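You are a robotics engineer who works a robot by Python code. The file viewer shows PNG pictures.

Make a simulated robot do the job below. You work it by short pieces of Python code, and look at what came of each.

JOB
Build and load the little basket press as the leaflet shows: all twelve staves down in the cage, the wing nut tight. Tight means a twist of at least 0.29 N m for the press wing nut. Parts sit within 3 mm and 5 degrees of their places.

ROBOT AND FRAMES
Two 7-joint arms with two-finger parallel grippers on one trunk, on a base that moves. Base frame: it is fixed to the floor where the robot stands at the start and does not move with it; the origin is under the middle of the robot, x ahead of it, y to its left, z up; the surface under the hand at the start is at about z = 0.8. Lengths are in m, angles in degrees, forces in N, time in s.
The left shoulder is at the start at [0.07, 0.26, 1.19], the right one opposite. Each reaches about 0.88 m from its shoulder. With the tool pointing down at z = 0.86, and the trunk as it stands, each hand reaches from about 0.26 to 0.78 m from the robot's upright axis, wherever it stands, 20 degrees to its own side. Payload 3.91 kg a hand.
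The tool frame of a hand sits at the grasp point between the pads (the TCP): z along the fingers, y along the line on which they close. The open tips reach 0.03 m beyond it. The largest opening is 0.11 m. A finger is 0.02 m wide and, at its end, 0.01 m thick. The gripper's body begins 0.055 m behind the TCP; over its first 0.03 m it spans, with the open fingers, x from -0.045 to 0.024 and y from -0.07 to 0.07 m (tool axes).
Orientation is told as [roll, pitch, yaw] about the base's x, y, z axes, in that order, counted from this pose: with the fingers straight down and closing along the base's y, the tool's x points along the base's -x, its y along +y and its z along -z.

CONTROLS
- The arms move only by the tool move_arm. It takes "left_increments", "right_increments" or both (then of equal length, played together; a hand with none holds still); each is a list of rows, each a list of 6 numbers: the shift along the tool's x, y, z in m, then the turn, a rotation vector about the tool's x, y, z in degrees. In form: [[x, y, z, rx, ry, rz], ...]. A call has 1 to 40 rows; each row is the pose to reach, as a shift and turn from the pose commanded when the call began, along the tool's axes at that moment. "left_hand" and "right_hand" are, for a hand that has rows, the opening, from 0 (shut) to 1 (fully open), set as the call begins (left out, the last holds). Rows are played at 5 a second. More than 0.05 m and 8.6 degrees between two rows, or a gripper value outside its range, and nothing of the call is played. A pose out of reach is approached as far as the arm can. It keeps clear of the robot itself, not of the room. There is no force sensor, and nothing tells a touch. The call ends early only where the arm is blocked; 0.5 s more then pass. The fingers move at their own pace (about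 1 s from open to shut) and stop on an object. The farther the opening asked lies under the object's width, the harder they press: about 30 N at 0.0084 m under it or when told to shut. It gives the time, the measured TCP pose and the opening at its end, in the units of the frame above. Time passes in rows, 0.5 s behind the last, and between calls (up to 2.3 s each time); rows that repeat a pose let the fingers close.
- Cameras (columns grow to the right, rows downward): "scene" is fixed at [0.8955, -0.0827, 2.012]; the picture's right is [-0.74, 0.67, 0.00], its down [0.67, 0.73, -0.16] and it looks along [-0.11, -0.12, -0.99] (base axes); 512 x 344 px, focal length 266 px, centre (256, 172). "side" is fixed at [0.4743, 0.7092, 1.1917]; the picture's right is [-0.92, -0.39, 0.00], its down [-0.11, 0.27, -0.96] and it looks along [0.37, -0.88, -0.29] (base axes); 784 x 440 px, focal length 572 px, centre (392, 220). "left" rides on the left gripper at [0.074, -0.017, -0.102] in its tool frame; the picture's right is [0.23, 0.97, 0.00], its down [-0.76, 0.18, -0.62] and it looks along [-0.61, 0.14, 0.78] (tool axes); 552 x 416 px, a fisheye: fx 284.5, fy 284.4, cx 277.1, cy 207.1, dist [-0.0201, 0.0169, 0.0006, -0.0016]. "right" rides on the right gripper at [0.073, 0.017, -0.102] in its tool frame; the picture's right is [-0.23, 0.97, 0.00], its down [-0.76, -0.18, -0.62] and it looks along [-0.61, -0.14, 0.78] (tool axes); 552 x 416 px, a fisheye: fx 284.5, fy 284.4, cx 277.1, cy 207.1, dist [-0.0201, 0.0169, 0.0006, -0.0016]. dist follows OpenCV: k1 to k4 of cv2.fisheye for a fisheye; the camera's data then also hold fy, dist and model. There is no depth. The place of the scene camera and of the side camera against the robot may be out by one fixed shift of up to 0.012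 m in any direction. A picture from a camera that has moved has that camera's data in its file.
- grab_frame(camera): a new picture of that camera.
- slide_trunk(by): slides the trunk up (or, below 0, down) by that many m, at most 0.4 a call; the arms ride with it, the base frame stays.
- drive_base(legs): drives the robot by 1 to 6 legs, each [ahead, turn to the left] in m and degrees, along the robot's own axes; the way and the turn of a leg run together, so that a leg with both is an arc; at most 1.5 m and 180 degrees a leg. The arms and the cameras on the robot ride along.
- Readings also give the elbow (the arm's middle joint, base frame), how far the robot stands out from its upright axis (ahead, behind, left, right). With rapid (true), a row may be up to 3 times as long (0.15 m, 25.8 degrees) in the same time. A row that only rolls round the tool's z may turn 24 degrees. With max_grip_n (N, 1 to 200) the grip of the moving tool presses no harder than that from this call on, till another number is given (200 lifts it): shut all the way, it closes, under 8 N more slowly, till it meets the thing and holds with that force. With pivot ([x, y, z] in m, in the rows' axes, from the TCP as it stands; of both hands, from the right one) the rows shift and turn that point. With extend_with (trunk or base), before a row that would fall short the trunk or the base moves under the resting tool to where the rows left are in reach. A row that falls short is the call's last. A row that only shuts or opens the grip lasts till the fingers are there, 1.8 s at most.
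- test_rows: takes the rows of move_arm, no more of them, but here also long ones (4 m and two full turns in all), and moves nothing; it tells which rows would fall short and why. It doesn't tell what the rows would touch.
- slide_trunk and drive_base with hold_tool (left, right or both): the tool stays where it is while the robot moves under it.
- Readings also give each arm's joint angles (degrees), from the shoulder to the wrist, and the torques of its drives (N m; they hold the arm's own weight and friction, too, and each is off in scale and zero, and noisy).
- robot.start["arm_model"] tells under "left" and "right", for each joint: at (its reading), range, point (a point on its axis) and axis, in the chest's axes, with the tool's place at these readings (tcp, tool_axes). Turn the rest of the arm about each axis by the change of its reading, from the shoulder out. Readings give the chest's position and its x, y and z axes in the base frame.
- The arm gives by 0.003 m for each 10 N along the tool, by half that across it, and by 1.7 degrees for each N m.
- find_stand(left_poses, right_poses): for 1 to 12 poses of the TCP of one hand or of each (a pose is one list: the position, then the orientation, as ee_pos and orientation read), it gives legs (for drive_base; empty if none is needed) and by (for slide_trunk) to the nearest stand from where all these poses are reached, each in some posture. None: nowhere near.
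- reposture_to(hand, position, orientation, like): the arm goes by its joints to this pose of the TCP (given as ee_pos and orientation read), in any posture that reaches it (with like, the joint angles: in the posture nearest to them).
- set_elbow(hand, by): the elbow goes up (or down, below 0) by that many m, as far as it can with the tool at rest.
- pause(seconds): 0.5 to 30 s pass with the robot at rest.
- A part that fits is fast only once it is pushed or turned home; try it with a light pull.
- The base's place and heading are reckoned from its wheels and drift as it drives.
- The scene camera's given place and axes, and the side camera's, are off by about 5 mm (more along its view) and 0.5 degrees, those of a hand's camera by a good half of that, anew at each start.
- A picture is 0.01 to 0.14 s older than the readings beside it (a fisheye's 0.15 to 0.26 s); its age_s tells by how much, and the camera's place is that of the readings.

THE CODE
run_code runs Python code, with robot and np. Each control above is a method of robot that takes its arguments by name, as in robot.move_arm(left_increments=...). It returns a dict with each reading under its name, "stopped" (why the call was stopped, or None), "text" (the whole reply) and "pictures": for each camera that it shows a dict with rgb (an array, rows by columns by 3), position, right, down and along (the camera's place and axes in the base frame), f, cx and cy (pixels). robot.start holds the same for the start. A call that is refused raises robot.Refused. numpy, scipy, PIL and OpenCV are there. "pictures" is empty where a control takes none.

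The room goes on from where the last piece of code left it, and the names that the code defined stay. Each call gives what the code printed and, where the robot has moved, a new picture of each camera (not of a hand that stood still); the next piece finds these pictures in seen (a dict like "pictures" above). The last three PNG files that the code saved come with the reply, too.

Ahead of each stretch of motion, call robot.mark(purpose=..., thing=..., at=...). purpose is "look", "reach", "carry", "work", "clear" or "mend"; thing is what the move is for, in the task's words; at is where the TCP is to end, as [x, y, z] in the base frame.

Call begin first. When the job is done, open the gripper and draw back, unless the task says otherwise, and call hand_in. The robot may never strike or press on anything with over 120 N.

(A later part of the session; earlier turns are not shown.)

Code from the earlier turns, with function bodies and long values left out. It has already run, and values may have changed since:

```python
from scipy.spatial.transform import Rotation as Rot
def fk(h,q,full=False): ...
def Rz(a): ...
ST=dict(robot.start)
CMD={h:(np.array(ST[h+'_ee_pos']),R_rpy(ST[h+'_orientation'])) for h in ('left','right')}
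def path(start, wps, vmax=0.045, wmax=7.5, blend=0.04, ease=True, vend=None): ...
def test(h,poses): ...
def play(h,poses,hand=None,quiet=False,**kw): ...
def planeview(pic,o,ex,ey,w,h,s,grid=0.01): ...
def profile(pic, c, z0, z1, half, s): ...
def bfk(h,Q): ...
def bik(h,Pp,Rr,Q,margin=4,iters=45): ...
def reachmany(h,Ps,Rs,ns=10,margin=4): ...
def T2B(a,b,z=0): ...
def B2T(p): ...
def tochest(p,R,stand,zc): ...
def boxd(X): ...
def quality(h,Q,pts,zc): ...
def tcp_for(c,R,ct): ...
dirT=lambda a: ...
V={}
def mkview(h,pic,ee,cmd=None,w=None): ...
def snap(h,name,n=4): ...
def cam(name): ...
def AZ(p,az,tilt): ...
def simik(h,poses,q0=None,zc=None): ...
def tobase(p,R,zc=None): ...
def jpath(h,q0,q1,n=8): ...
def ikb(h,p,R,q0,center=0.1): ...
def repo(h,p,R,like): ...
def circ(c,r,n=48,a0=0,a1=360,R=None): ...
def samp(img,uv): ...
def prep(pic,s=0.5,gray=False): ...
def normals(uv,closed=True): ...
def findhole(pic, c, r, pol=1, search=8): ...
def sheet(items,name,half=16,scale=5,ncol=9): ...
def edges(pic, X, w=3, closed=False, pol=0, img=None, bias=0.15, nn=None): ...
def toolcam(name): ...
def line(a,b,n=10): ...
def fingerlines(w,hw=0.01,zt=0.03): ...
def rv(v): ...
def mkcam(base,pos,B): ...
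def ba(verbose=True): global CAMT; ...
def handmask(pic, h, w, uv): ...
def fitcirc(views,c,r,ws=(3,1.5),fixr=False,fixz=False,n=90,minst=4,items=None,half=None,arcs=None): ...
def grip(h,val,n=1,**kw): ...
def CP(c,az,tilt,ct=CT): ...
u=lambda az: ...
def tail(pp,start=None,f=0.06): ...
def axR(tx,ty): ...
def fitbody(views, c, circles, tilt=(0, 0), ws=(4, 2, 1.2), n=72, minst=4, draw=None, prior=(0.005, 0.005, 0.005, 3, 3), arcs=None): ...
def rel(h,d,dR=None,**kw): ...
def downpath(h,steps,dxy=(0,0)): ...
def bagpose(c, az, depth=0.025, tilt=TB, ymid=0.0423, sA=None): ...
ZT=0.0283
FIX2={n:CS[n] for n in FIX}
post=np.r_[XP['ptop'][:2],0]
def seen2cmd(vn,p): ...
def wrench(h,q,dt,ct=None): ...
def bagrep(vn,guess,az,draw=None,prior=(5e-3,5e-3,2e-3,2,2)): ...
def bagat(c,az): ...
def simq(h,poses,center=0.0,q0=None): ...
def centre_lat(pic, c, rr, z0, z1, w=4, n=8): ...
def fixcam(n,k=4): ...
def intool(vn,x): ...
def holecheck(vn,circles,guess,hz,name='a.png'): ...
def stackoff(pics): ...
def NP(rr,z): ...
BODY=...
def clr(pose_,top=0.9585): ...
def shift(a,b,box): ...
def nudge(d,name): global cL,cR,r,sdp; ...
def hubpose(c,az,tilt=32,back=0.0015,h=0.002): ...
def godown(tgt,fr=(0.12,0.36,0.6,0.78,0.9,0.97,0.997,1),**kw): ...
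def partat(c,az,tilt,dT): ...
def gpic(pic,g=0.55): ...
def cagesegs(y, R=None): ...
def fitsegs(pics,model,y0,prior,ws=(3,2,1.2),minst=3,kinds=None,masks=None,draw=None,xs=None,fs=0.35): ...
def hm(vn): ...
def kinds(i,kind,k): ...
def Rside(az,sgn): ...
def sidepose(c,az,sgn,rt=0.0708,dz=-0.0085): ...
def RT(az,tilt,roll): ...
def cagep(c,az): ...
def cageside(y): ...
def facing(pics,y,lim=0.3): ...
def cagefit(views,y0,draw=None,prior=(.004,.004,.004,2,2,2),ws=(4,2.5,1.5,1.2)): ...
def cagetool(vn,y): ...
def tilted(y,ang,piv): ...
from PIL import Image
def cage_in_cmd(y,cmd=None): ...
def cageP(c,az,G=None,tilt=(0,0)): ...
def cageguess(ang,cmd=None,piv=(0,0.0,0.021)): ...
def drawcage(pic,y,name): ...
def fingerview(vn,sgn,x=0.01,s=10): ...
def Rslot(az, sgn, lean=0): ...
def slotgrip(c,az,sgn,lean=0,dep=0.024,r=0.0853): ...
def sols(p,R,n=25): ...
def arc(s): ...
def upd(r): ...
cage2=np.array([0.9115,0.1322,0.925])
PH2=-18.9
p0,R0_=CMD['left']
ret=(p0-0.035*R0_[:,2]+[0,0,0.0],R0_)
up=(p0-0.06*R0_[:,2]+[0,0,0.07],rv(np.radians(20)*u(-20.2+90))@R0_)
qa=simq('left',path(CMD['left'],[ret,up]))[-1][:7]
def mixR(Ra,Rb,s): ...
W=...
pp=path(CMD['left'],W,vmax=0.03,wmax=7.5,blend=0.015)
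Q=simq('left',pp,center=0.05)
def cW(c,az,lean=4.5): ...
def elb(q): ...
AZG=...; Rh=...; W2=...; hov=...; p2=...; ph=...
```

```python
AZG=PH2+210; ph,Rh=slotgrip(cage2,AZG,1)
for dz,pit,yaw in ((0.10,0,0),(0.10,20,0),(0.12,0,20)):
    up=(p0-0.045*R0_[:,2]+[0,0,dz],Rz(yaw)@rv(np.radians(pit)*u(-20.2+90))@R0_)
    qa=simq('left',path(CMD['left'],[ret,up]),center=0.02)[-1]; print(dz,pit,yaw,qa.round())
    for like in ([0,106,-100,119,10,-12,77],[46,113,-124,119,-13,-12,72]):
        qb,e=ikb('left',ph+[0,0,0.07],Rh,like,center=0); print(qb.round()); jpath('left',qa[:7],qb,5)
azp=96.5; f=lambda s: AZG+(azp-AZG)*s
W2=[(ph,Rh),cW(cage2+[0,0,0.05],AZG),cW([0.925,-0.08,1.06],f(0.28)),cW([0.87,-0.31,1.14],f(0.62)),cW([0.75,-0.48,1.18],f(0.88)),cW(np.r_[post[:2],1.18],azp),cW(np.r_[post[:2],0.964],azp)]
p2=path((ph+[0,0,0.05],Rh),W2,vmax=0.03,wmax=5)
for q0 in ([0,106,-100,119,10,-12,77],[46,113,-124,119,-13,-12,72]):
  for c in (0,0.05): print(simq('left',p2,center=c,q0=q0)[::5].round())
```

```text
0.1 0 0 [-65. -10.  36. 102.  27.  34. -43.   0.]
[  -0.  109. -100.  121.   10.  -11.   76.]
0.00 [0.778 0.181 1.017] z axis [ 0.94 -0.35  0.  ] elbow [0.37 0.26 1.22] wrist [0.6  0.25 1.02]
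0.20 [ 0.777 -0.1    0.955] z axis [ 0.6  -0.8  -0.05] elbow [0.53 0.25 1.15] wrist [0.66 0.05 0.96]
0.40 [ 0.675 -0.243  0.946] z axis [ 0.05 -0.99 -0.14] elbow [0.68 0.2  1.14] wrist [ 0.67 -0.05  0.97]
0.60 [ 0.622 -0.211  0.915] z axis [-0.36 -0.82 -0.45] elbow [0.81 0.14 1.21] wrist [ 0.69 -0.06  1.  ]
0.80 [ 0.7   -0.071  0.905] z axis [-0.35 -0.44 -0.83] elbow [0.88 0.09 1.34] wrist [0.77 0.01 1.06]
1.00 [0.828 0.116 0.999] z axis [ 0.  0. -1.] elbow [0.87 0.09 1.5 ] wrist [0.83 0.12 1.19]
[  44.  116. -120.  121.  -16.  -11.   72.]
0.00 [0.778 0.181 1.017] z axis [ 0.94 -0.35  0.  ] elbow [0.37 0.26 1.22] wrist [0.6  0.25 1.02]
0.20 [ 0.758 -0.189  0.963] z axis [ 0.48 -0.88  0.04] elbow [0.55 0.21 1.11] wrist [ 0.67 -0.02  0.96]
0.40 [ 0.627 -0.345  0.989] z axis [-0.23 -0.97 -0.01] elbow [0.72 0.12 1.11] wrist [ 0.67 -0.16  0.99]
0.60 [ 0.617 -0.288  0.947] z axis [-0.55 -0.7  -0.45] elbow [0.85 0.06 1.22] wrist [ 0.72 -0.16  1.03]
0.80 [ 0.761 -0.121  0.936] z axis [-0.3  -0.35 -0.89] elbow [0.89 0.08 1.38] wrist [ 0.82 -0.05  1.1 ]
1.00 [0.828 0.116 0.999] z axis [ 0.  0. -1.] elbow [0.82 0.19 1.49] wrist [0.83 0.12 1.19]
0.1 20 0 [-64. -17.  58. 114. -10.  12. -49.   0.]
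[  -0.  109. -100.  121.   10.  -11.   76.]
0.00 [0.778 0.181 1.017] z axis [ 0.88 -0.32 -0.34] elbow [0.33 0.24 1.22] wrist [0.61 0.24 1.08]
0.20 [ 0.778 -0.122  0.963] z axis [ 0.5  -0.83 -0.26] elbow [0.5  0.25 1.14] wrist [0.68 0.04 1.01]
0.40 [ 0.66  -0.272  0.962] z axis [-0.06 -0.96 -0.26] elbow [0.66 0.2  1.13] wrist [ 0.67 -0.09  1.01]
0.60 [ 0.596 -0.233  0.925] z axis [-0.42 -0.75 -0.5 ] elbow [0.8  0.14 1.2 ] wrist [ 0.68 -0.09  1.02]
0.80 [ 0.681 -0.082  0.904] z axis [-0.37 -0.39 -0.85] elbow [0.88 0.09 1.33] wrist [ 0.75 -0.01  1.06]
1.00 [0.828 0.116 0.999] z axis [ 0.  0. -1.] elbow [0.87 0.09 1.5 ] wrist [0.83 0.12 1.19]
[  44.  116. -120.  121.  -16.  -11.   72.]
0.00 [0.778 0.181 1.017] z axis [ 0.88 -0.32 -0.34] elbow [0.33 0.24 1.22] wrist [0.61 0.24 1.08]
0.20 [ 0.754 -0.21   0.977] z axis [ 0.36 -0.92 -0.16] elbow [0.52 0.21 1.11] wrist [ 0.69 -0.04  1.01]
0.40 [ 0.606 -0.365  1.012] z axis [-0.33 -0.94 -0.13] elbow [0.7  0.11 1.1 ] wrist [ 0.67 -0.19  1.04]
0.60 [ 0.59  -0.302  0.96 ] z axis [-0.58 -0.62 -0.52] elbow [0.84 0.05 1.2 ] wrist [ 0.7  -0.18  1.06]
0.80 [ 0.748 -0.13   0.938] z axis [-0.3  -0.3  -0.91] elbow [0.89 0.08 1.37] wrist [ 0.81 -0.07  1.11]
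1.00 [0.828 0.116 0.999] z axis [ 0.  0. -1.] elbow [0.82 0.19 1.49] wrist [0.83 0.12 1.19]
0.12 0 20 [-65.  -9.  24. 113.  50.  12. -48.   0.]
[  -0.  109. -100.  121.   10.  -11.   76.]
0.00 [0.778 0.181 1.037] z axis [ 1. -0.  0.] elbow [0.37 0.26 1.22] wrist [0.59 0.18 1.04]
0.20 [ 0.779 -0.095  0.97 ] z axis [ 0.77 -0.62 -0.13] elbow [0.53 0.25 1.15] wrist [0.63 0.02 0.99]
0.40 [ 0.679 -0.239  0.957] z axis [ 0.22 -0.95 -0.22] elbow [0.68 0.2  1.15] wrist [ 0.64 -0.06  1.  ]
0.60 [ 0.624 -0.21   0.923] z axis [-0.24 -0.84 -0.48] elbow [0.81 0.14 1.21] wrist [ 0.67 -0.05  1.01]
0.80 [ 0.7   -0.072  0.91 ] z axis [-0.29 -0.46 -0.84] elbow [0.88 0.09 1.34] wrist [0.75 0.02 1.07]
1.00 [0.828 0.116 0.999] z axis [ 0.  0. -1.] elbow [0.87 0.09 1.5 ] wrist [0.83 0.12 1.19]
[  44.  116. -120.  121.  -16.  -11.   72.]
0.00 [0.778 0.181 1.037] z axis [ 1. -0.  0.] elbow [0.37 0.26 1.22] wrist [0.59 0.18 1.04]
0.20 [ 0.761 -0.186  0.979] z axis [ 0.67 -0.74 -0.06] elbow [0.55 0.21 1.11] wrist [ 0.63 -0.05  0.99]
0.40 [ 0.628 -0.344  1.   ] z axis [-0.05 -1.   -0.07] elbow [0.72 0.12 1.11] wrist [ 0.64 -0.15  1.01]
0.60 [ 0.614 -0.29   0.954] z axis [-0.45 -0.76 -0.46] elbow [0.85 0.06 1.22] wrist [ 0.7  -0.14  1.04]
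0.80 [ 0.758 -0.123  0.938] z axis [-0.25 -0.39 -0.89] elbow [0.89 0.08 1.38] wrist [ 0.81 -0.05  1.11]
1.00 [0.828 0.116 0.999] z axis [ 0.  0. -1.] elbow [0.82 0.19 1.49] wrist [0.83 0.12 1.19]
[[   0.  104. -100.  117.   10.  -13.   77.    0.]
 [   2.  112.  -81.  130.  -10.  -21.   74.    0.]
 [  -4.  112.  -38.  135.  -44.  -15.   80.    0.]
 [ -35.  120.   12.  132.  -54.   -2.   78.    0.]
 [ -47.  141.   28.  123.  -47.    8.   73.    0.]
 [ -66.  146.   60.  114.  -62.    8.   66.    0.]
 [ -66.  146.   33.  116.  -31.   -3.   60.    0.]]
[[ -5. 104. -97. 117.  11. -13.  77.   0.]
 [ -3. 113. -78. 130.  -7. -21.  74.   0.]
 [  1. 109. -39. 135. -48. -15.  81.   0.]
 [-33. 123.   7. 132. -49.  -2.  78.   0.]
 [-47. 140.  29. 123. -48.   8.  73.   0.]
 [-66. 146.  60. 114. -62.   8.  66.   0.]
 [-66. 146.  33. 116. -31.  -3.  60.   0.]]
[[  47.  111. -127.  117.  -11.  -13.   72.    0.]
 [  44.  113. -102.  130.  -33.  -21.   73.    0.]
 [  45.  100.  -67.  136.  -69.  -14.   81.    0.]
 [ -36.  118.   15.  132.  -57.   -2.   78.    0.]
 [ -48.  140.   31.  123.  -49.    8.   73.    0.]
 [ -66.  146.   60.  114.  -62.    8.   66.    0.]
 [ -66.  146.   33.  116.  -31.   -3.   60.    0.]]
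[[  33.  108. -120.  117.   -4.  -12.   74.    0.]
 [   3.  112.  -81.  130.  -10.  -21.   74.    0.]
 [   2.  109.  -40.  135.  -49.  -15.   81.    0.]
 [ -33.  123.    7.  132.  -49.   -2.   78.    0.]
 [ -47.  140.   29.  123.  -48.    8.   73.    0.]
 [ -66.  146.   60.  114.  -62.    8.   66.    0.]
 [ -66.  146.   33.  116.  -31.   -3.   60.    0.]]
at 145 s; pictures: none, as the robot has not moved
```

```python
def coarse(W,start,n=1): return path(start,W,vmax=0.12,wmax=25,ease=False,blend=0.03)
def plan(AZG,sgn,azp,midz=0.99):
    ph,Rh=slotgrip(cage2,AZG,sgn); hov=(ph+[0,0,0.05],Rh)
    W=[(p0-0.035*R0_[:,2],R0_),(p0-0.02*R0_[:,2]+[0,0,0.07],mixR(R0_,Rh,0.15)),((p0+hov[0])/2+[0,0,0.06],mixR(R0_,Rh,0.55)),hov,(ph,Rh)]
    f=lambda s: AZG+(azp-AZG)*s
    g=lambda c,az: slotgrip(c,az,sgn,4.5)
    W2=[g(cage2+[0,0,0.045],AZG),g([0.905,-0.05,midz],f(0.1)),g([0.87,-0.25,midz+0.06],f(0.35)),g([0.77,-0.42,1.17],f(0.75)),g(np.r_[post[:2],1.18],azp),g(np.r_[post[:2],0.964],azp)]
    return W,W2
for AZG,sgn,azp in ((PH2,-1,6.5),(PH2,-1,36.5),(PH2,-1,66.5),(PH2+30,-1,36.5),(PH2+30,-1,66.5),(PH2-30,-1,6.5),(PH2+60,-1,36.5),(PH2+60,-1,66.5)):
    W,W2=plan(AZG,sgn,azp); pp=coarse(W+W2,CMD['left']); print(round(AZG),sgn,azp,len(pp),test('left',pp))
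W,W2=plan(PH2,-1,36.5); pp=path(CMD['left'],W+W2,vmax=0.04); print(simq('left',pp,center=0.03)[::2].round())
```

```text
-19 -1 6.5 13 every row is in reach
-19 -1 36.5 13 every row is in reach
-19 -1 66.5 13 left hand would fall short: row 10, 11, 12, 13 (row 10: joint 1, 7 at its end (1 is at the shoulder); short by 0.014 m and 2.0 degrees; another posture of the arm reaches the last pose; with extend_with the robot looks for a place from which the rows are in reach)
11 -1 36.5 13 left hand would fall short: row 12, 13 (row 12: joint 1, 2 at its end (1 is at the shoulder); short by 0.075 m and 1.0 degrees; another posture of the arm reaches the last pose; with extend_with the robot looks for a place from which the rows are in reach)
11 -1 66.5 13 left hand would fall short: row 10, 11, 12, 13 (row 10: joint 1, 7 at its end (1 is at the shoulder); short by 0.038 m and 4.0 degrees; another posture of the arm reaches the last pose; with extend_with the robot looks for a place from which the rows are in reach)
-49 -1 6.5 13 left hand would fall short: row 11, 12, 13 (row 11: joint 1, 2 at its end (1 is at the shoulder); short by 0.045 m and 4.0 degrees; another posture of the arm reaches the last pose; with extend_with the robot looks for a place from which the rows are in reach)
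41 -1 36.5 14 left hand would fall short: row 13, 14 (row 13: joint 1, 2 at its end (1 is at the shoulder); short by 0.082 m and 0.0 degrees; another posture of the arm reaches the last pose; with extend_with the robot looks for a place from which the rows are in reach)
41 -1 66.5 14 left hand would fall short: row 11, 12, 13, 14 (row 11: joint 1, 7 at its end (1 is at the shoulder); short by 0.098 m and 4.0 degrees; another posture of the arm reaches the last pose; with extend_with the robot looks for a place from which the rows are in reach)
[[-54.   7.  12.  74.  61.  33. -24.   0.]
 [-64.  -7.  40. 104.  13.  20. -47.   0.]
 [-63.  -5.  55. 114. -10.  -3. -43.   0.]
 [-59.   4.  68. 116. -35. -21. -30.   0.]
 [-57.  19.  73. 112. -60. -30. -11.   0.]
 [-58.  36.  69. 101. -74. -28.   4.   0.]
 [-58.  53.  60.  82. -80. -19.   9.   0.]
 [-55.  63.  49.  74. -82. -11.  15.   0.]
 [-49.  71.  39.  80. -81.  -8.  31.   0.]
 [-37.  81.  19.  84. -74.  -2.  48.   0.]
 [-47. 104.   4.  92. -48.  13.  75.   0.]
 [-54. 116.   9.  92. -42.  18.  92.   0.]
 [-53. 122.  13.  95. -43.  19. 108.   0.]
 [-51. 128.  19.  99. -47.  21. 124.   0.]
 [-51. 134.  26. 100. -50.  24. 140.   0.]
 [-55. 141.  35.  99. -51.  23. 155.   0.]
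 [-63. 146.  49.  95. -59.  21. 165.   0.]
 [-66. 146.  43.  99. -46.  15. 172.   0.]
 [-66. 146.  30. 103. -30.   9. 172.   0.]
 [-66. 146.  23. 105. -21.   5. 172.   0.]]
at 145 s; pictures: scene, side
```

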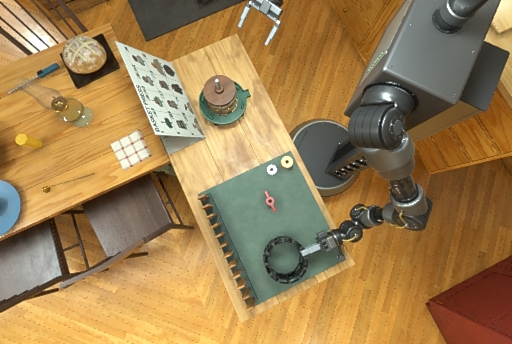

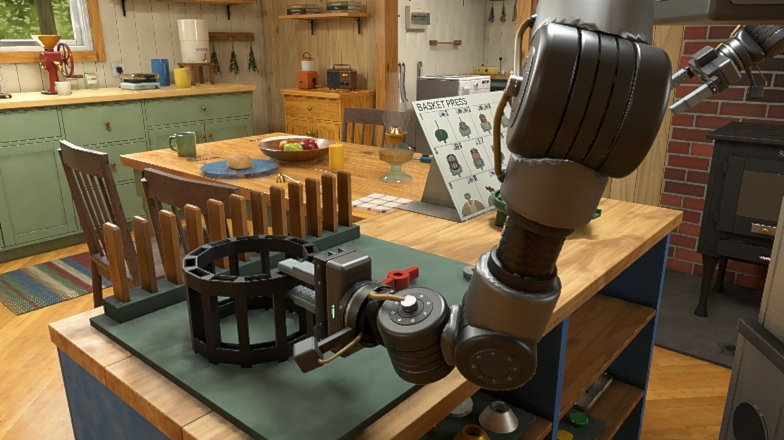

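```python
def Rslot(az,sgn,lean=0,tilt=0):
    y=-sgn*u(az); z=np.array([0,0,-1.]); R=np.c_[np.cross(y,z),y,z]
    return rv(np.radians(lean)*u(az+90))@rv(-np.radians(tilt)*u(az))@R
def slotgrip(c,az,sgn,lean=0,tilt=0,dep=0.0225,r=0.0853):
    R=Rslot(az,sgn,lean,tilt); piv=np.array(c)+r*u(az)+[0,0,-0.010]; return (piv-R@[0,0,ZT-(dep-0.010)/np.cos(np.radians(tilt))],R)
print(Rslot(71,1,0,18).round(2))
def plan(AZG,sgn,azp,tilt,midz=0.985):
    ph,Rh=slotgrip(cage2,AZG,sgn,0,tilt); hov=(ph-0.05*Rh[:,2],Rh)
    W=[(p0-0.035*R0_[:,2],R0_),(p0-0.02*R0_[:,2]+[0,0,0.07],mixR(R0_,Rh,0.15)),((p0+hov[0])/2+[0,0,0.06],mixR(R0_,Rh,0.55)),hov,(ph,Rh)]
    f=lambda s: AZG+(azp-AZG)*s
    g=lambda c,az: slotgrip(c,az,sgn,4.5,tilt)
    W2=[g(cage2+[0,0,0.045],AZG),g([0.895,-0.07,midz],f(0.3)),g([0.83,-0.27,midz+0.06],f(0.6)),g([0.74,-0.42,1.17],f(0.85)),g(np.r_[post[:2],1.18],azp),g(np.r_[post[:2],0.964],azp)]
    return W,W2
for AZG,sgn,azp in ((PH2+90,1,6.5),(PH2+90,-1,6.5),(PH2+90,1,36.5),(PH2+120,1,6.5),(PH2+120,1,36.5),(PH2+60,1,6.5),(PH2+60,1,-23.5)):
    W,W2=plan(AZG,sgn,azp,18); pp=coarse(W+W2,CMD['left']); print(round(AZG),sgn,azp,len(pp),test('left',pp))
W,W2=plan(PH2+90,1,6.5,18); pp=path(CMD['left'],W+W2,vmax=0.04); print(simq('left',pp,center=0.03)[::2].round())
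```

```text
[[ 0.9  -0.33  0.29]
 [-0.31 -0.95 -0.1 ]
 [ 0.31 -0.   -0.95]]
71 1 6.5 14 every row is in reach
71 -1 6.5 14 every row is in reach
71 1 36.5 14 every row is in reach
101 1 6.5 14 every row is in reach
101 1 36.5 13 every row is in reach
41 1 6.5 15 every row is in reach
41 1 -23.5 15 every row is in reach
[[ -54.    7.   12.   74.   61.   33.  -24.    0.]
 [ -65.   -2.   34.   96.   22.   33.  -52.    0.]
 [ -64.   -5.   55.  101.  -11.   26.  -69.    0.]
 [ -63.   -1.   66.  101.  -30.   18.  -78.    0.]
 [ -63.    5.   73.  101.  -44.    9.  -85.    0.]
 [ -63.   11.   76.   99.  -54.    1.  -91.    0.]
 [ -64.   18.   76.   97.  -61.   -8.  -96.    0.]
 [ -64.   24.   74.   94.  -66.  -16. -101.    0.]
 [ -62.   30.   72.   90.  -68.  -16. -103.    0.]
 [ -60.   35.   68.   98.  -71.  -19.  -96.    0.]
 [ -57.   42.   62.  103.  -72.  -21.  -90.    0.]
 [ -53.   50.   54.  109.  -72.  -22.  -82.    0.]
 [ -48.   61.   46.  114.  -73.  -22.  -72.    0.]
 [ -38.   74.   30.  115.  -69.  -20.  -64.    0.]
 [ -33.  102.    6.  119.  -44.  -12.  -51.    0.]
 [ -40.  117.   12.  119.  -38.   -7.  -43.    0.]
 [ -43.  127.   19.  117.  -37.    0.  -39.    0.]
 [ -50.  137.   28.  111.  -36.    4.  -36.    0.]
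 [ -56.  146.   35.  103.  -36.    8.  -35.    0.]
 [ -66.  146.   39.   99.  -34.    3.  -38.    0.]
 [ -66.  146.   26.  103.  -19.   -1.  -39.    0.]
 [ -66.  146.   26.  105.  -22.   -4.  -38.    0.]]
at 145 s; pictures: scene, side
```

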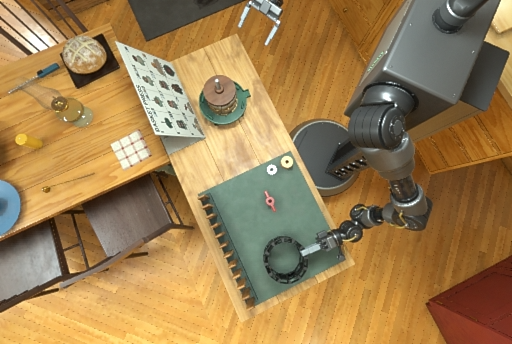

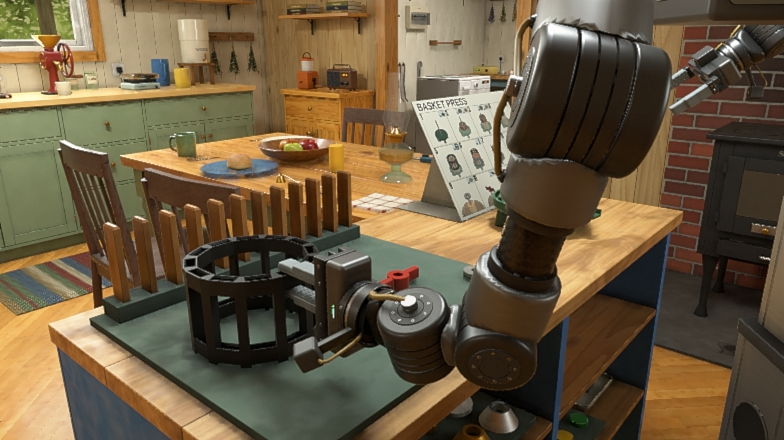

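```python
AZG=PH2+90; TG=18
def fingerpts(w):
    return np.array([[x,s*(w/2+t),z] for x in(-.01,.01) for s in(-1,1) for t,z in((0,0.03),(0.01,0.03),(0,0),(0.014,0),(0,-0.03),(0.014,-0.03))])
def clrcyl(P_,c,Rr,top,w=0.03):
    X=P_[0]+np.vstack([BODY,fingerpts(w)])@P_[1].T; rr=np.linalg.norm(X[:,:2]-c[:2],axis=1)
    return round(np.hypot(np.maximum(rr-Rr,0),np.maximum(X[:,2]-top,0)).min(),3),round(X[:,2].min(),3)
ph,Rh=slotgrip(cage2,AZG,1,0,TG); hov=(ph-0.045*Rh[:,2],Rh)
W=[(p0-0.038*R0_[:,2],R0_),(p0-0.03*R0_[:,2]+[0,0.005,0.06],mixR(R0_,Rh,0.2)),((p0+hov[0])/2+[0,0,0.05],mixR(R0_,Rh,0.6)),hov]
pp=tail(path(CMD['left'],W,vmax=0.035,wmax=8,blend=0.014)); print(len(pp),test('left',pp))
for P_ in pp: print(P_[0].round(3),clrcyl(P_,cage2,0.089,0.925))
```

```text
18 every row is in reach
[0.807 0.17  0.917] (np.float64(0.0), np.float64(0.851))
[0.785 0.179 0.925] (np.float64(0.016), np.float64(0.86))
[0.788 0.179 0.946] (np.float64(0.015), np.float64(0.883))
[0.791 0.18  0.967] (np.float64(0.02), np.float64(0.909))
[0.799 0.182 0.978] (np.float64(0.023), np.float64(0.925))
[0.813 0.184 0.982] (np.float64(0.021), np.float64(0.935))
[0.827 0.186 0.985] (np.float64(0.023), np.float64(0.945))
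[0.841 0.188 0.988] (np.float64(0.025), np.float64(0.95))
[0.855 0.19  0.991] (np.float64(0.027), np.float64(0.952))
[0.869 0.192 0.994] (np.float64(0.03), np.float64(0.955))
[0.878 0.196 0.991] (np.float64(0.027), np.float64(0.952))
[0.887 0.201 0.987] (np.float64(0.024), np.float64(0.949))
[0.896 0.206 0.983] (np.float64(0.021), np.float64(0.946))
[0.905 0.21  0.979] (np.float64(0.02), np.float64(0.944))
[0.914 0.215 0.976] (np.float64(0.019), np.float64(0.942))
[0.919 0.218 0.973] (np.float64(0.017), np.float64(0.941))
[0.921 0.219 0.972] (np.float64(0.016), np.float64(0.941))
[0.922 0.219 0.972] (np.float64(0.016), np.float64(0.941))
at 145 s; pictures: scene, side
```

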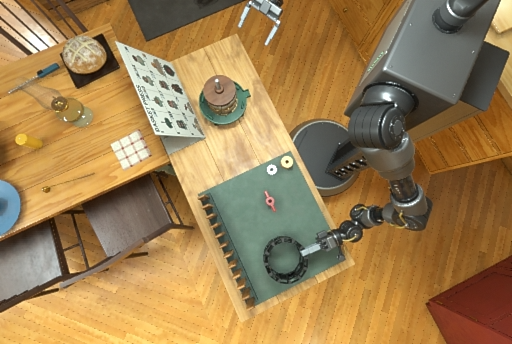

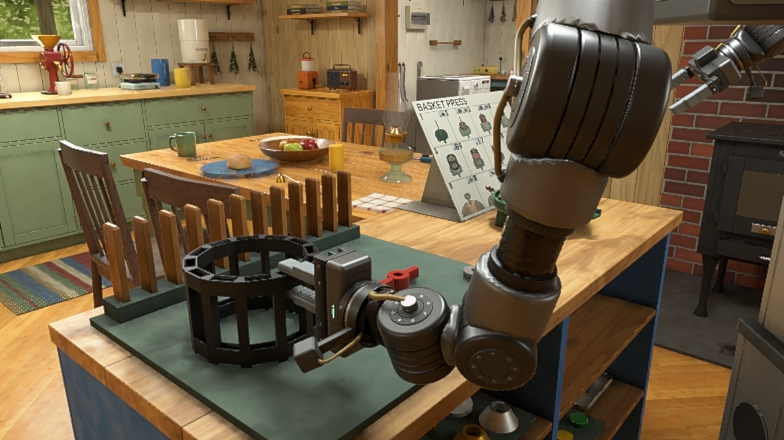

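```python
hov=(ph-0.055*Rh[:,2],Rh)
W=[(p0-0.040*R0_[:,2],R0_),(p0-0.033*R0_[:,2]+[0,0.005,0.06],mixR(R0_,Rh,0.2)),((p0+hov[0])/2+[0,0,0.052],mixR(R0_,Rh,0.6)),hov]
pp=tail(path(CMD['left'],W,vmax=0.03,wmax=8,blend=0.012)); print(len(pp),test('left',pp),pp[0][0],pp[1][0])
robot.mark(purpose='mend',thing='cage',at=[float(x) for x in ph])
grip('left',0.33,quiet=True)
play('left',pp)
snap('left','L43'); print(ST['left_elbow'],ST['chest position'])
Image.fromarray(V['L43']['rgb']).resize((1656,1248),Image.BICUBIC).save('a.png')
```

```text
18 every row is in reach [0.8085 0.1693 0.9168] [0.7846 0.1784 0.9204]
t=150.8 stopped=None
 left p=[0.9175 0.221  0.9813] rpy=[0.1, 18.2, 161.0] w=0.0357 err mm=[-1.1  1.1 -0.4] deg=[-0.2 -0.2 -0.1]
   q=[-62.6, 26.0, 75.1, 93.0, -69.8, -21.2, -103.9] tq=[-13.05, 7.52, 6.71, 4.07, 0.66, -0.11, -0.09]
[0.6116, 0.3005, 1.245] [0.256, -0.0544, 1.4016]
at 151 s; pictures: scene, left, side, a.png
```

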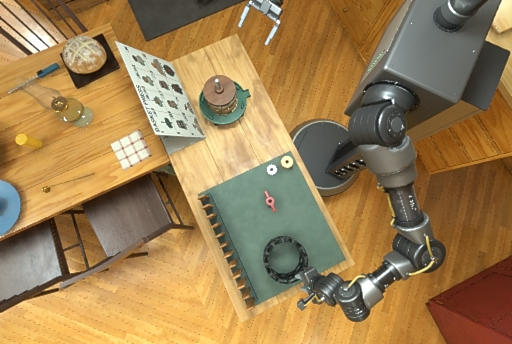

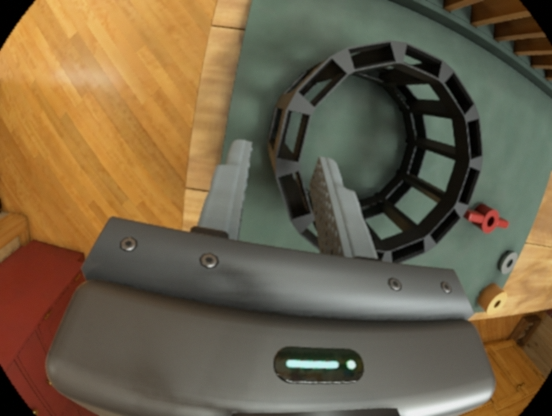

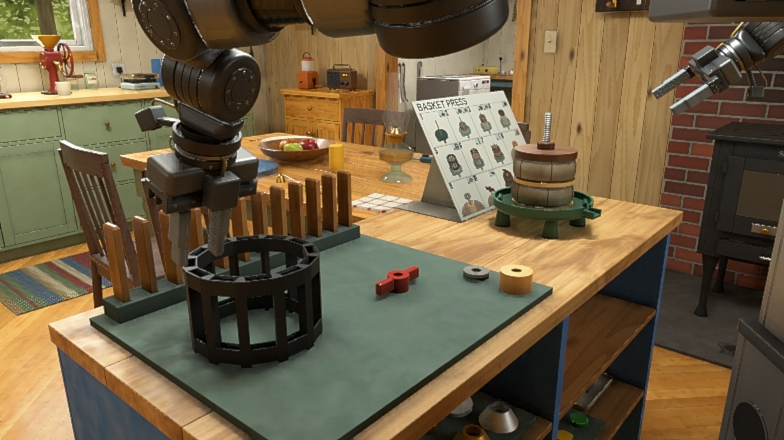

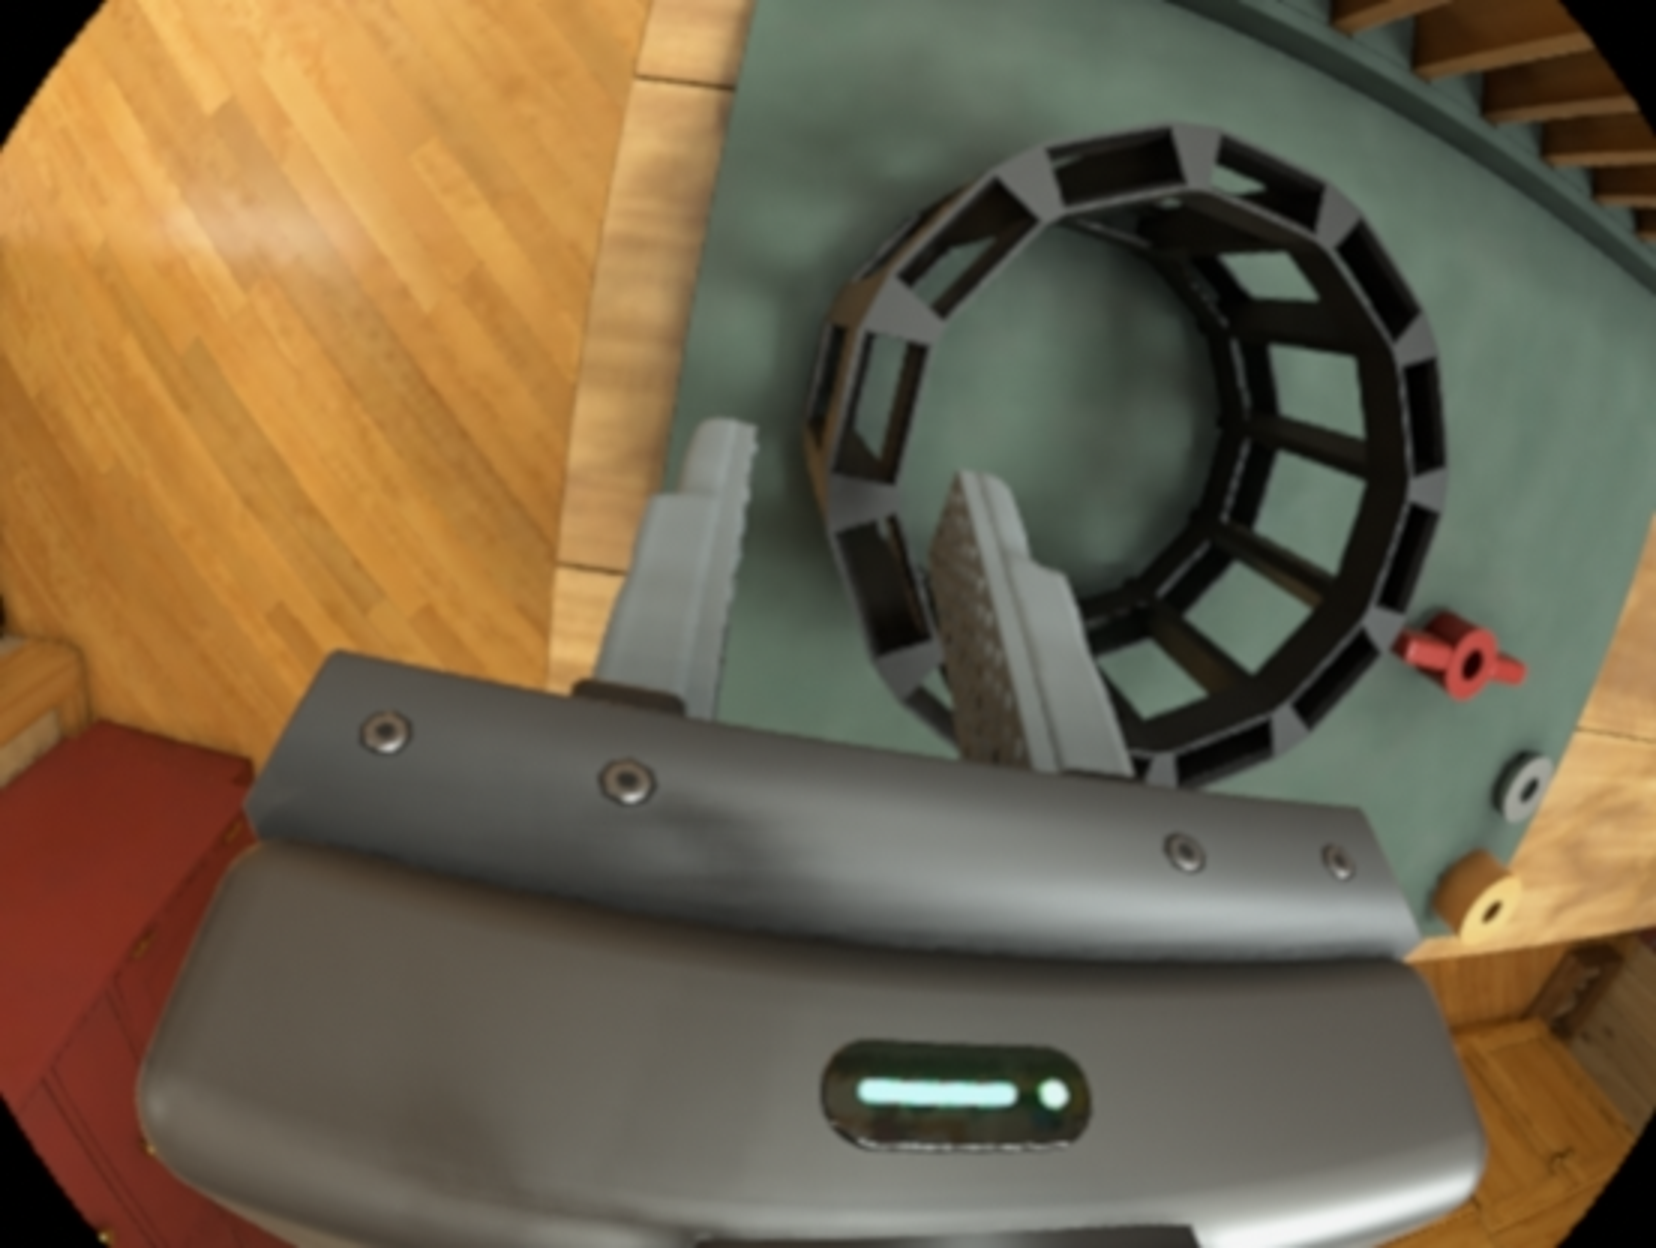

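```python
def topfit(views,y0,draw=None,prior=(.003,.003,.002,2,.0005,.0005,.0002,.0002,.0005),ws=(4,2.5,1.5,1.2)):
    pics=[cam(v) if v in V else FIX2[v] for v in views]
    y,e,n=fitsegs(pics,cagesegs,y0,prior,ws=ws,minst=3,masks=[hm(v) if v in V else None for v in views],draw=draw); print('top',views,y,round(e,2),n); return y
yt=topfit(['L43'],[0.9115,0.1322,0.925,PH2,0.0868,0.070,0.0715,0.0857,0.0158],draw=['a.png'])
c=cam('L43'); c['rgb']=gpic(c,0.6)['rgb']; az=yt[3]+90; er=u(az); et=u(az+90)
ims=[planeview(c,yt[:3]+0.095*er-0.025*et+[0,0,dz],-er,et,0.032,0.05,14,grid=0.005) for dz in (0,-0.003,-0.020)]
Image.fromarray(np.hstack(ims)).save('b.png'); print((c['position']-yt[:3])@er,(c['position']-yt[:3])@et,c['position'][2]-yt[2]); print(V['L43']['p']-V['L43']['cmd'][0])
```

```text
top ['L43'] [  0.91     0.1307   0.9228 -19.1691   0.0865   0.0729   0.0715   0.0857   0.0156] 0.21 200
0.10870831786346705 -0.015072383608250585 0.1836410314397473
[-0.0015  0.0007 -0.0002]
at 151 s; pictures: a.png, b.png
```

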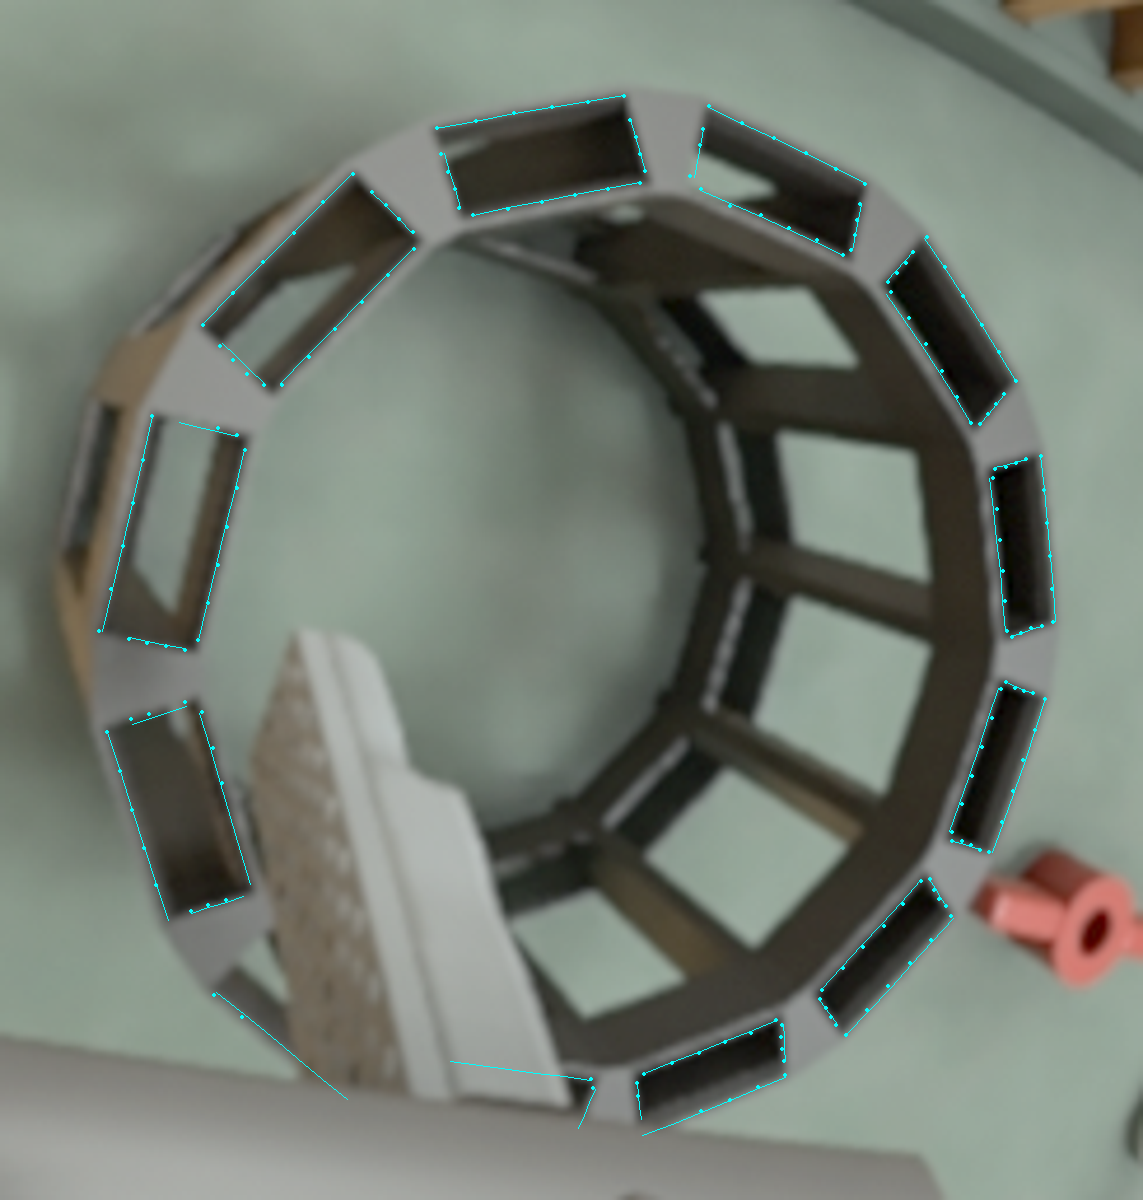

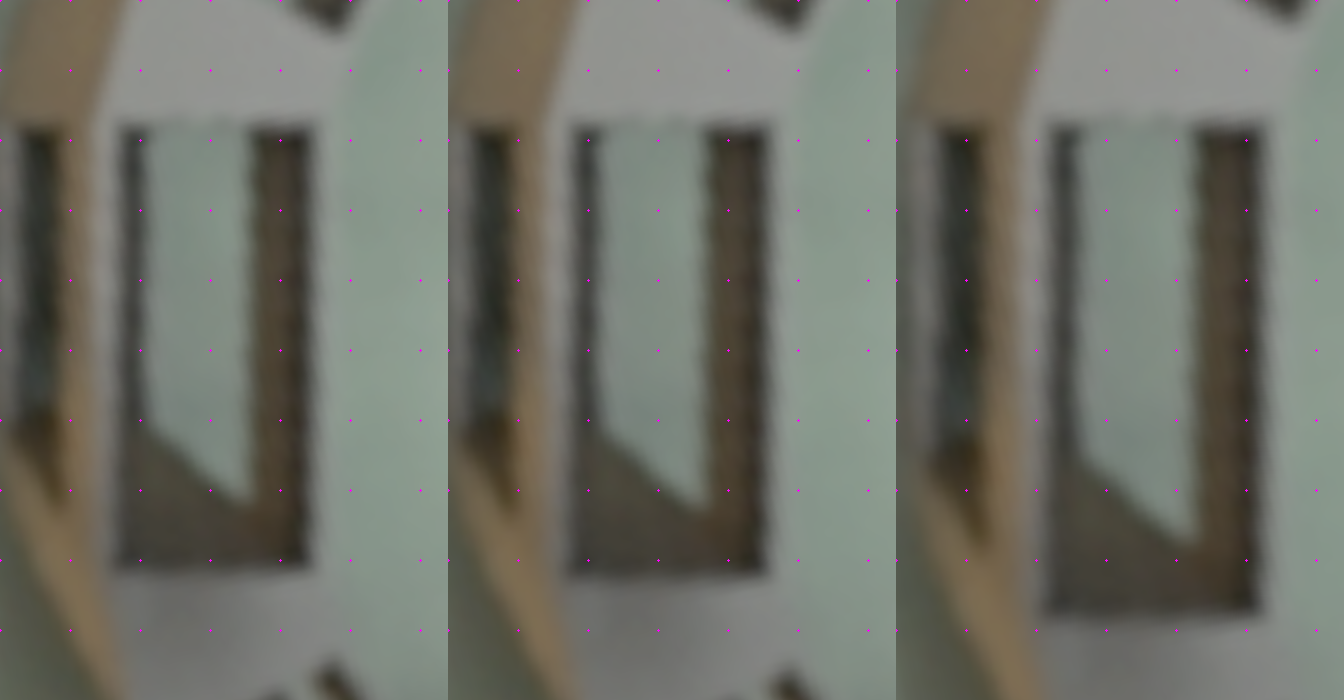

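```python
def topfit(views,y0,draw=None,prior=(.003,.003,.0007,2,.001,.001,1e-6,1e-6,.0005),ws=(3,2,1.5,1.2)):
    pics=[cam(v) if v in V else FIX2[v] for v in views]
    y,e,n=fitsegs(pics,cagesegs,y0,prior,ws=ws,minst=3,masks=[hm(v) if v in V else None for v in views],draw=draw); print('top',views,y[[0,1,2,3,4,5,8]],round(e,2),n); return y
yt=topfit(['L43'],np.r_[yt[:2],0.925,yt[3],0.0855,0.072,0.0715,0.0857,0.0155],prior=(.003,.003,1e-5,2,.001,.001,1e-6,1e-6,.0005))
RS=(yt[4]+yt[5])/2; print(RS)
WI=0.007
AZG=yt[3]+90; ph,Rh=slotgrip(yt[:3],AZG,1,0,TG,r=RS+0.005+WI/2)
tgt=ph-0.031*Rh[:,2]; print(tgt,ph,(tgt+Rh@[-0.01,0,ZT])[2],(tgt+Rh@[0.01,0,ZT])[2])
pa,Ra=CMD['left']
pp=[(pa+(tgt-pa)*f,mixR(Ra,Rh,min(1,2*f))) for f in (0.08,0.3,0.58,0.82,0.96,0.997,1)]
robot.mark(purpose='reach',thing='cage',at=[float(x) for x in ph])
play('left',pp,hand=WI/0.11)
snap('left','L44'); print(V['L44']['p']-V['L44']['cmd'][0])
y44=topfit(['L44'],yt,draw=['a.png'],prior=(.003,.003,.002,2,.0001,.0001,1e-6,1e-6,.0005))
def fingerslot(vn,y,az):
    v=V[vn]; P_=v['p']+v['R']@[0,v['w']/2+0.005,ZT]; d=P_-y[:3]; s=d[2]+0.010
    Q_=P_+v['R'][:,2]*s/-v['R'][2,2]-y[:3]; return 'finger centre minus slot centre: radial %.2f tang %.2f mm; tip height %.1f'%(1e3*(Q_@u(az)-(y[4]+y[5])/2),1e3*Q_@u(az+90),1e3*d[2])
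print(fingerslot('L44',y44,y44[3]+90))
```

```text
top ['L43'] [  0.9106   0.1318   0.925  -19.1523   0.0854   0.0721   0.0154] 0.24 203
0.0787410609295807
[0.9257 0.2189 0.9589] [0.9348 0.2158 0.9294] 0.9288925704354895 0.9350729103229884
t=152.4 stopped=None
 left p=[0.9262 0.2183 0.9608] rpy=[0.1, 18.2, 161.0] w=0.0079 err mm=[ 0.5 -0.6  1.9] deg=[-0.2 -0.2  0.1]
   q=[-60.0, 26.7, 72.9, 89.2, -67.7, -22.2, -107.2] tq=[-12.21, 8.31, 6.09, 3.61, 0.54, -0.21, -0.16]
[-0.0002 -0.0005  0.0019]
top ['L44'] [  0.9112   0.1311   0.9264 -19.1022   0.0854   0.072    0.0154] 0.27 156
finger centre minus slot centre: radial -0.56 tang 0.35 mm; tip height 7.6
at 152 s; pictures: scene, left, side, a.png
```

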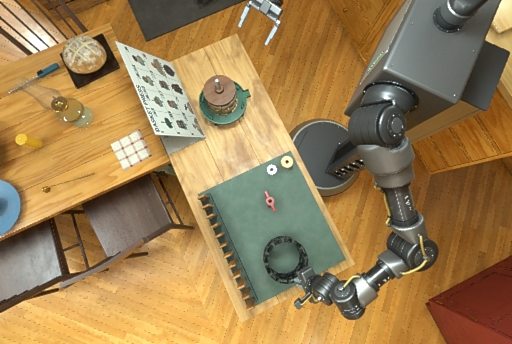

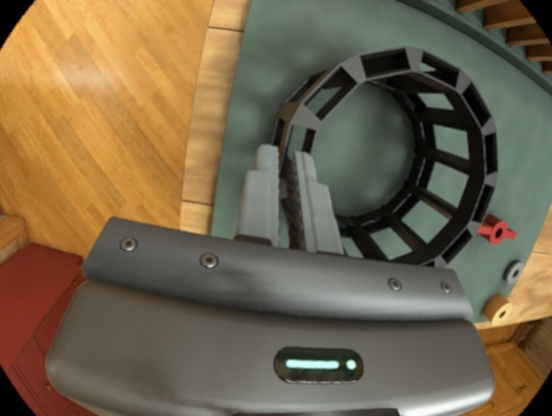

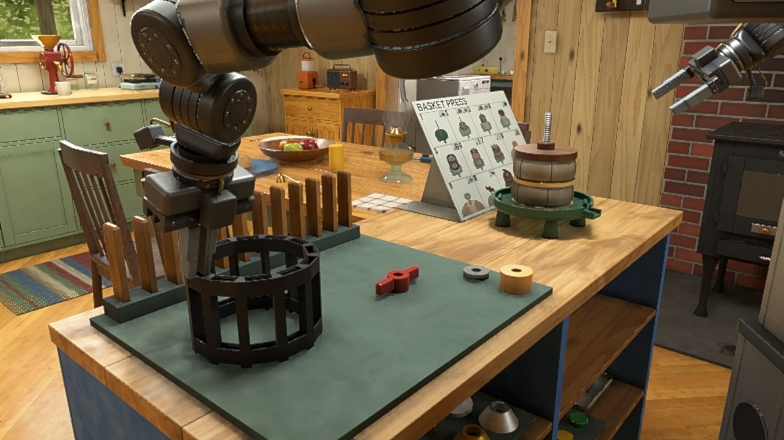

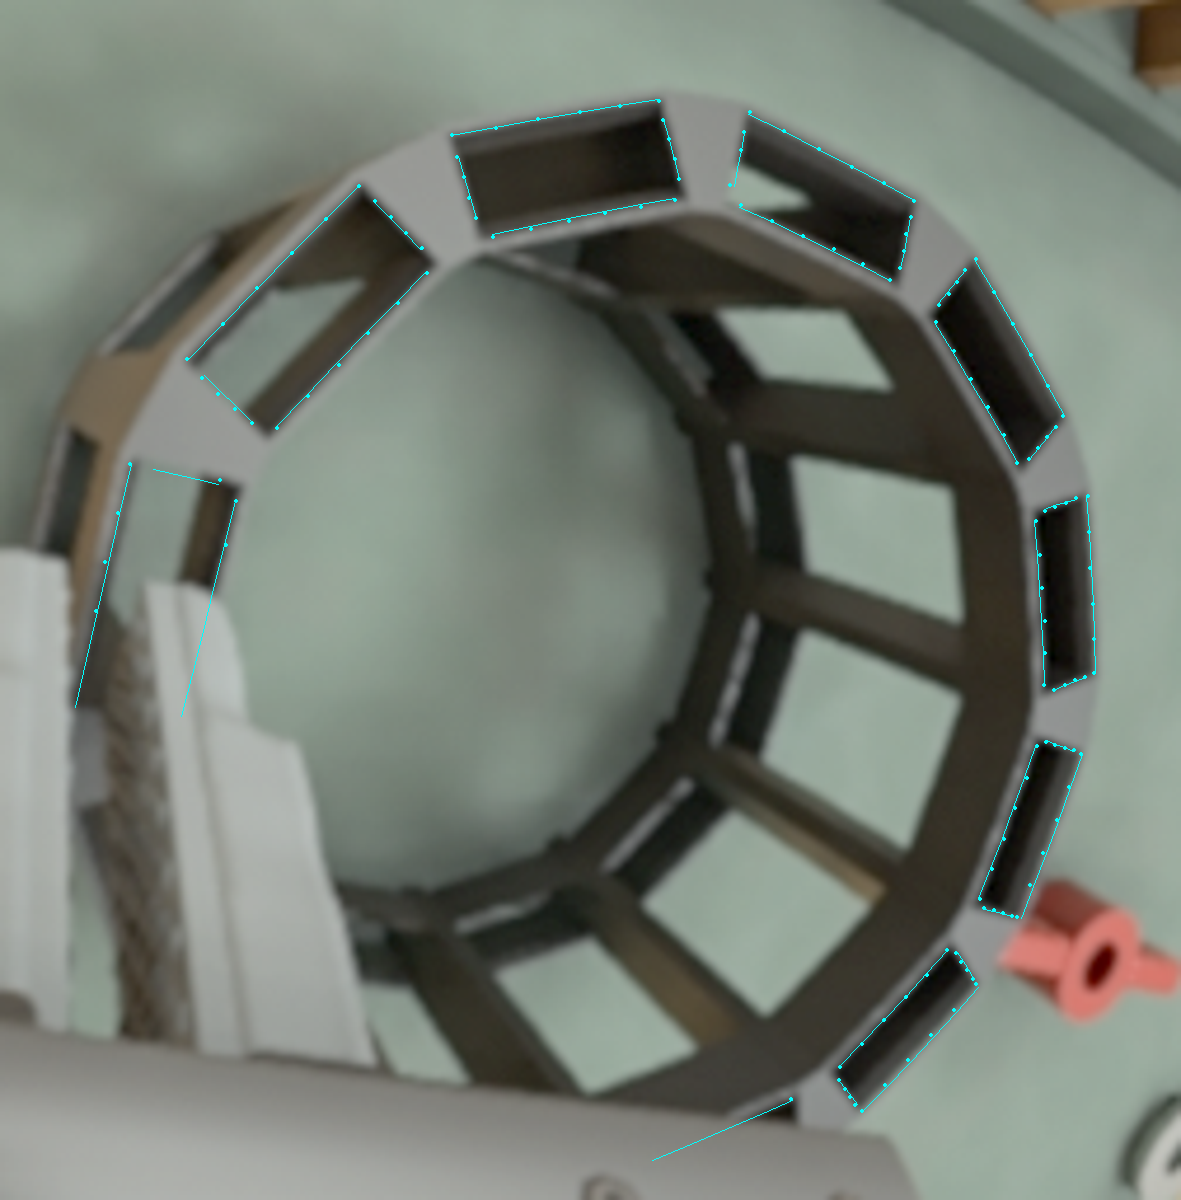

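```python
pa,Ra=CMD['left']; tgt=ph+0.0003*u(AZG); tq0=np.array(ST['left_joint torques'])
pp=[(pa+(tgt-pa)*f,Rh) for f in (0.08,0.22,0.38,0.56,0.74,0.9,0.98,0.998,1)]
play('left',pp)
snap('left','L45'); print(V['L45']['p']-V['L45']['cmd'][0])
y45=topfit(['L45'],y44,draw=['a.png'],prior=(.003,.003,.003,2,.0001,.0001,1e-6,1e-6,.0005))
print(fingerslot('L45',y45,y45[3]+90))
print(wrench('left',ST['left_joint angles'],np.array(ST['left_joint torques'])-tq0,ct=(0,0,0.02)))
```

```text
t=154.3 stopped=None
 left p=[0.9332 0.2172 0.931 ] rpy=[0.1, 18.1, 161.0] w=0.0075 err mm=[-1.7  1.1  1.6] deg=[-0.1 -0.1  0.1]
   q=[-54.2, 26.7, 72.4, 82.9, -66.7, -25.1, -114.1] tq=[-10.63, 9.19, 4.37, 3.79, 0.28, 0.26, -0.14]
[-0.0016  0.0011  0.0015]
top ['L45'] [  0.9101   0.1324   0.9254 -19.0336   0.0855   0.0719   0.0155] 0.22 141
finger centre minus slot centre: radial 0.16 tang 0.61 mm; tip height -21.4
(array([-1.8977,  3.2403,  4.2342]), array([-0.0899, -0.3805,  0.    ]), array([ 0.4215, -0.5685,  0.225 ,  0.0644,  0.0042, -0.0087, -0.0071]))
at 154 s; pictures: scene, left, side, a.png
```

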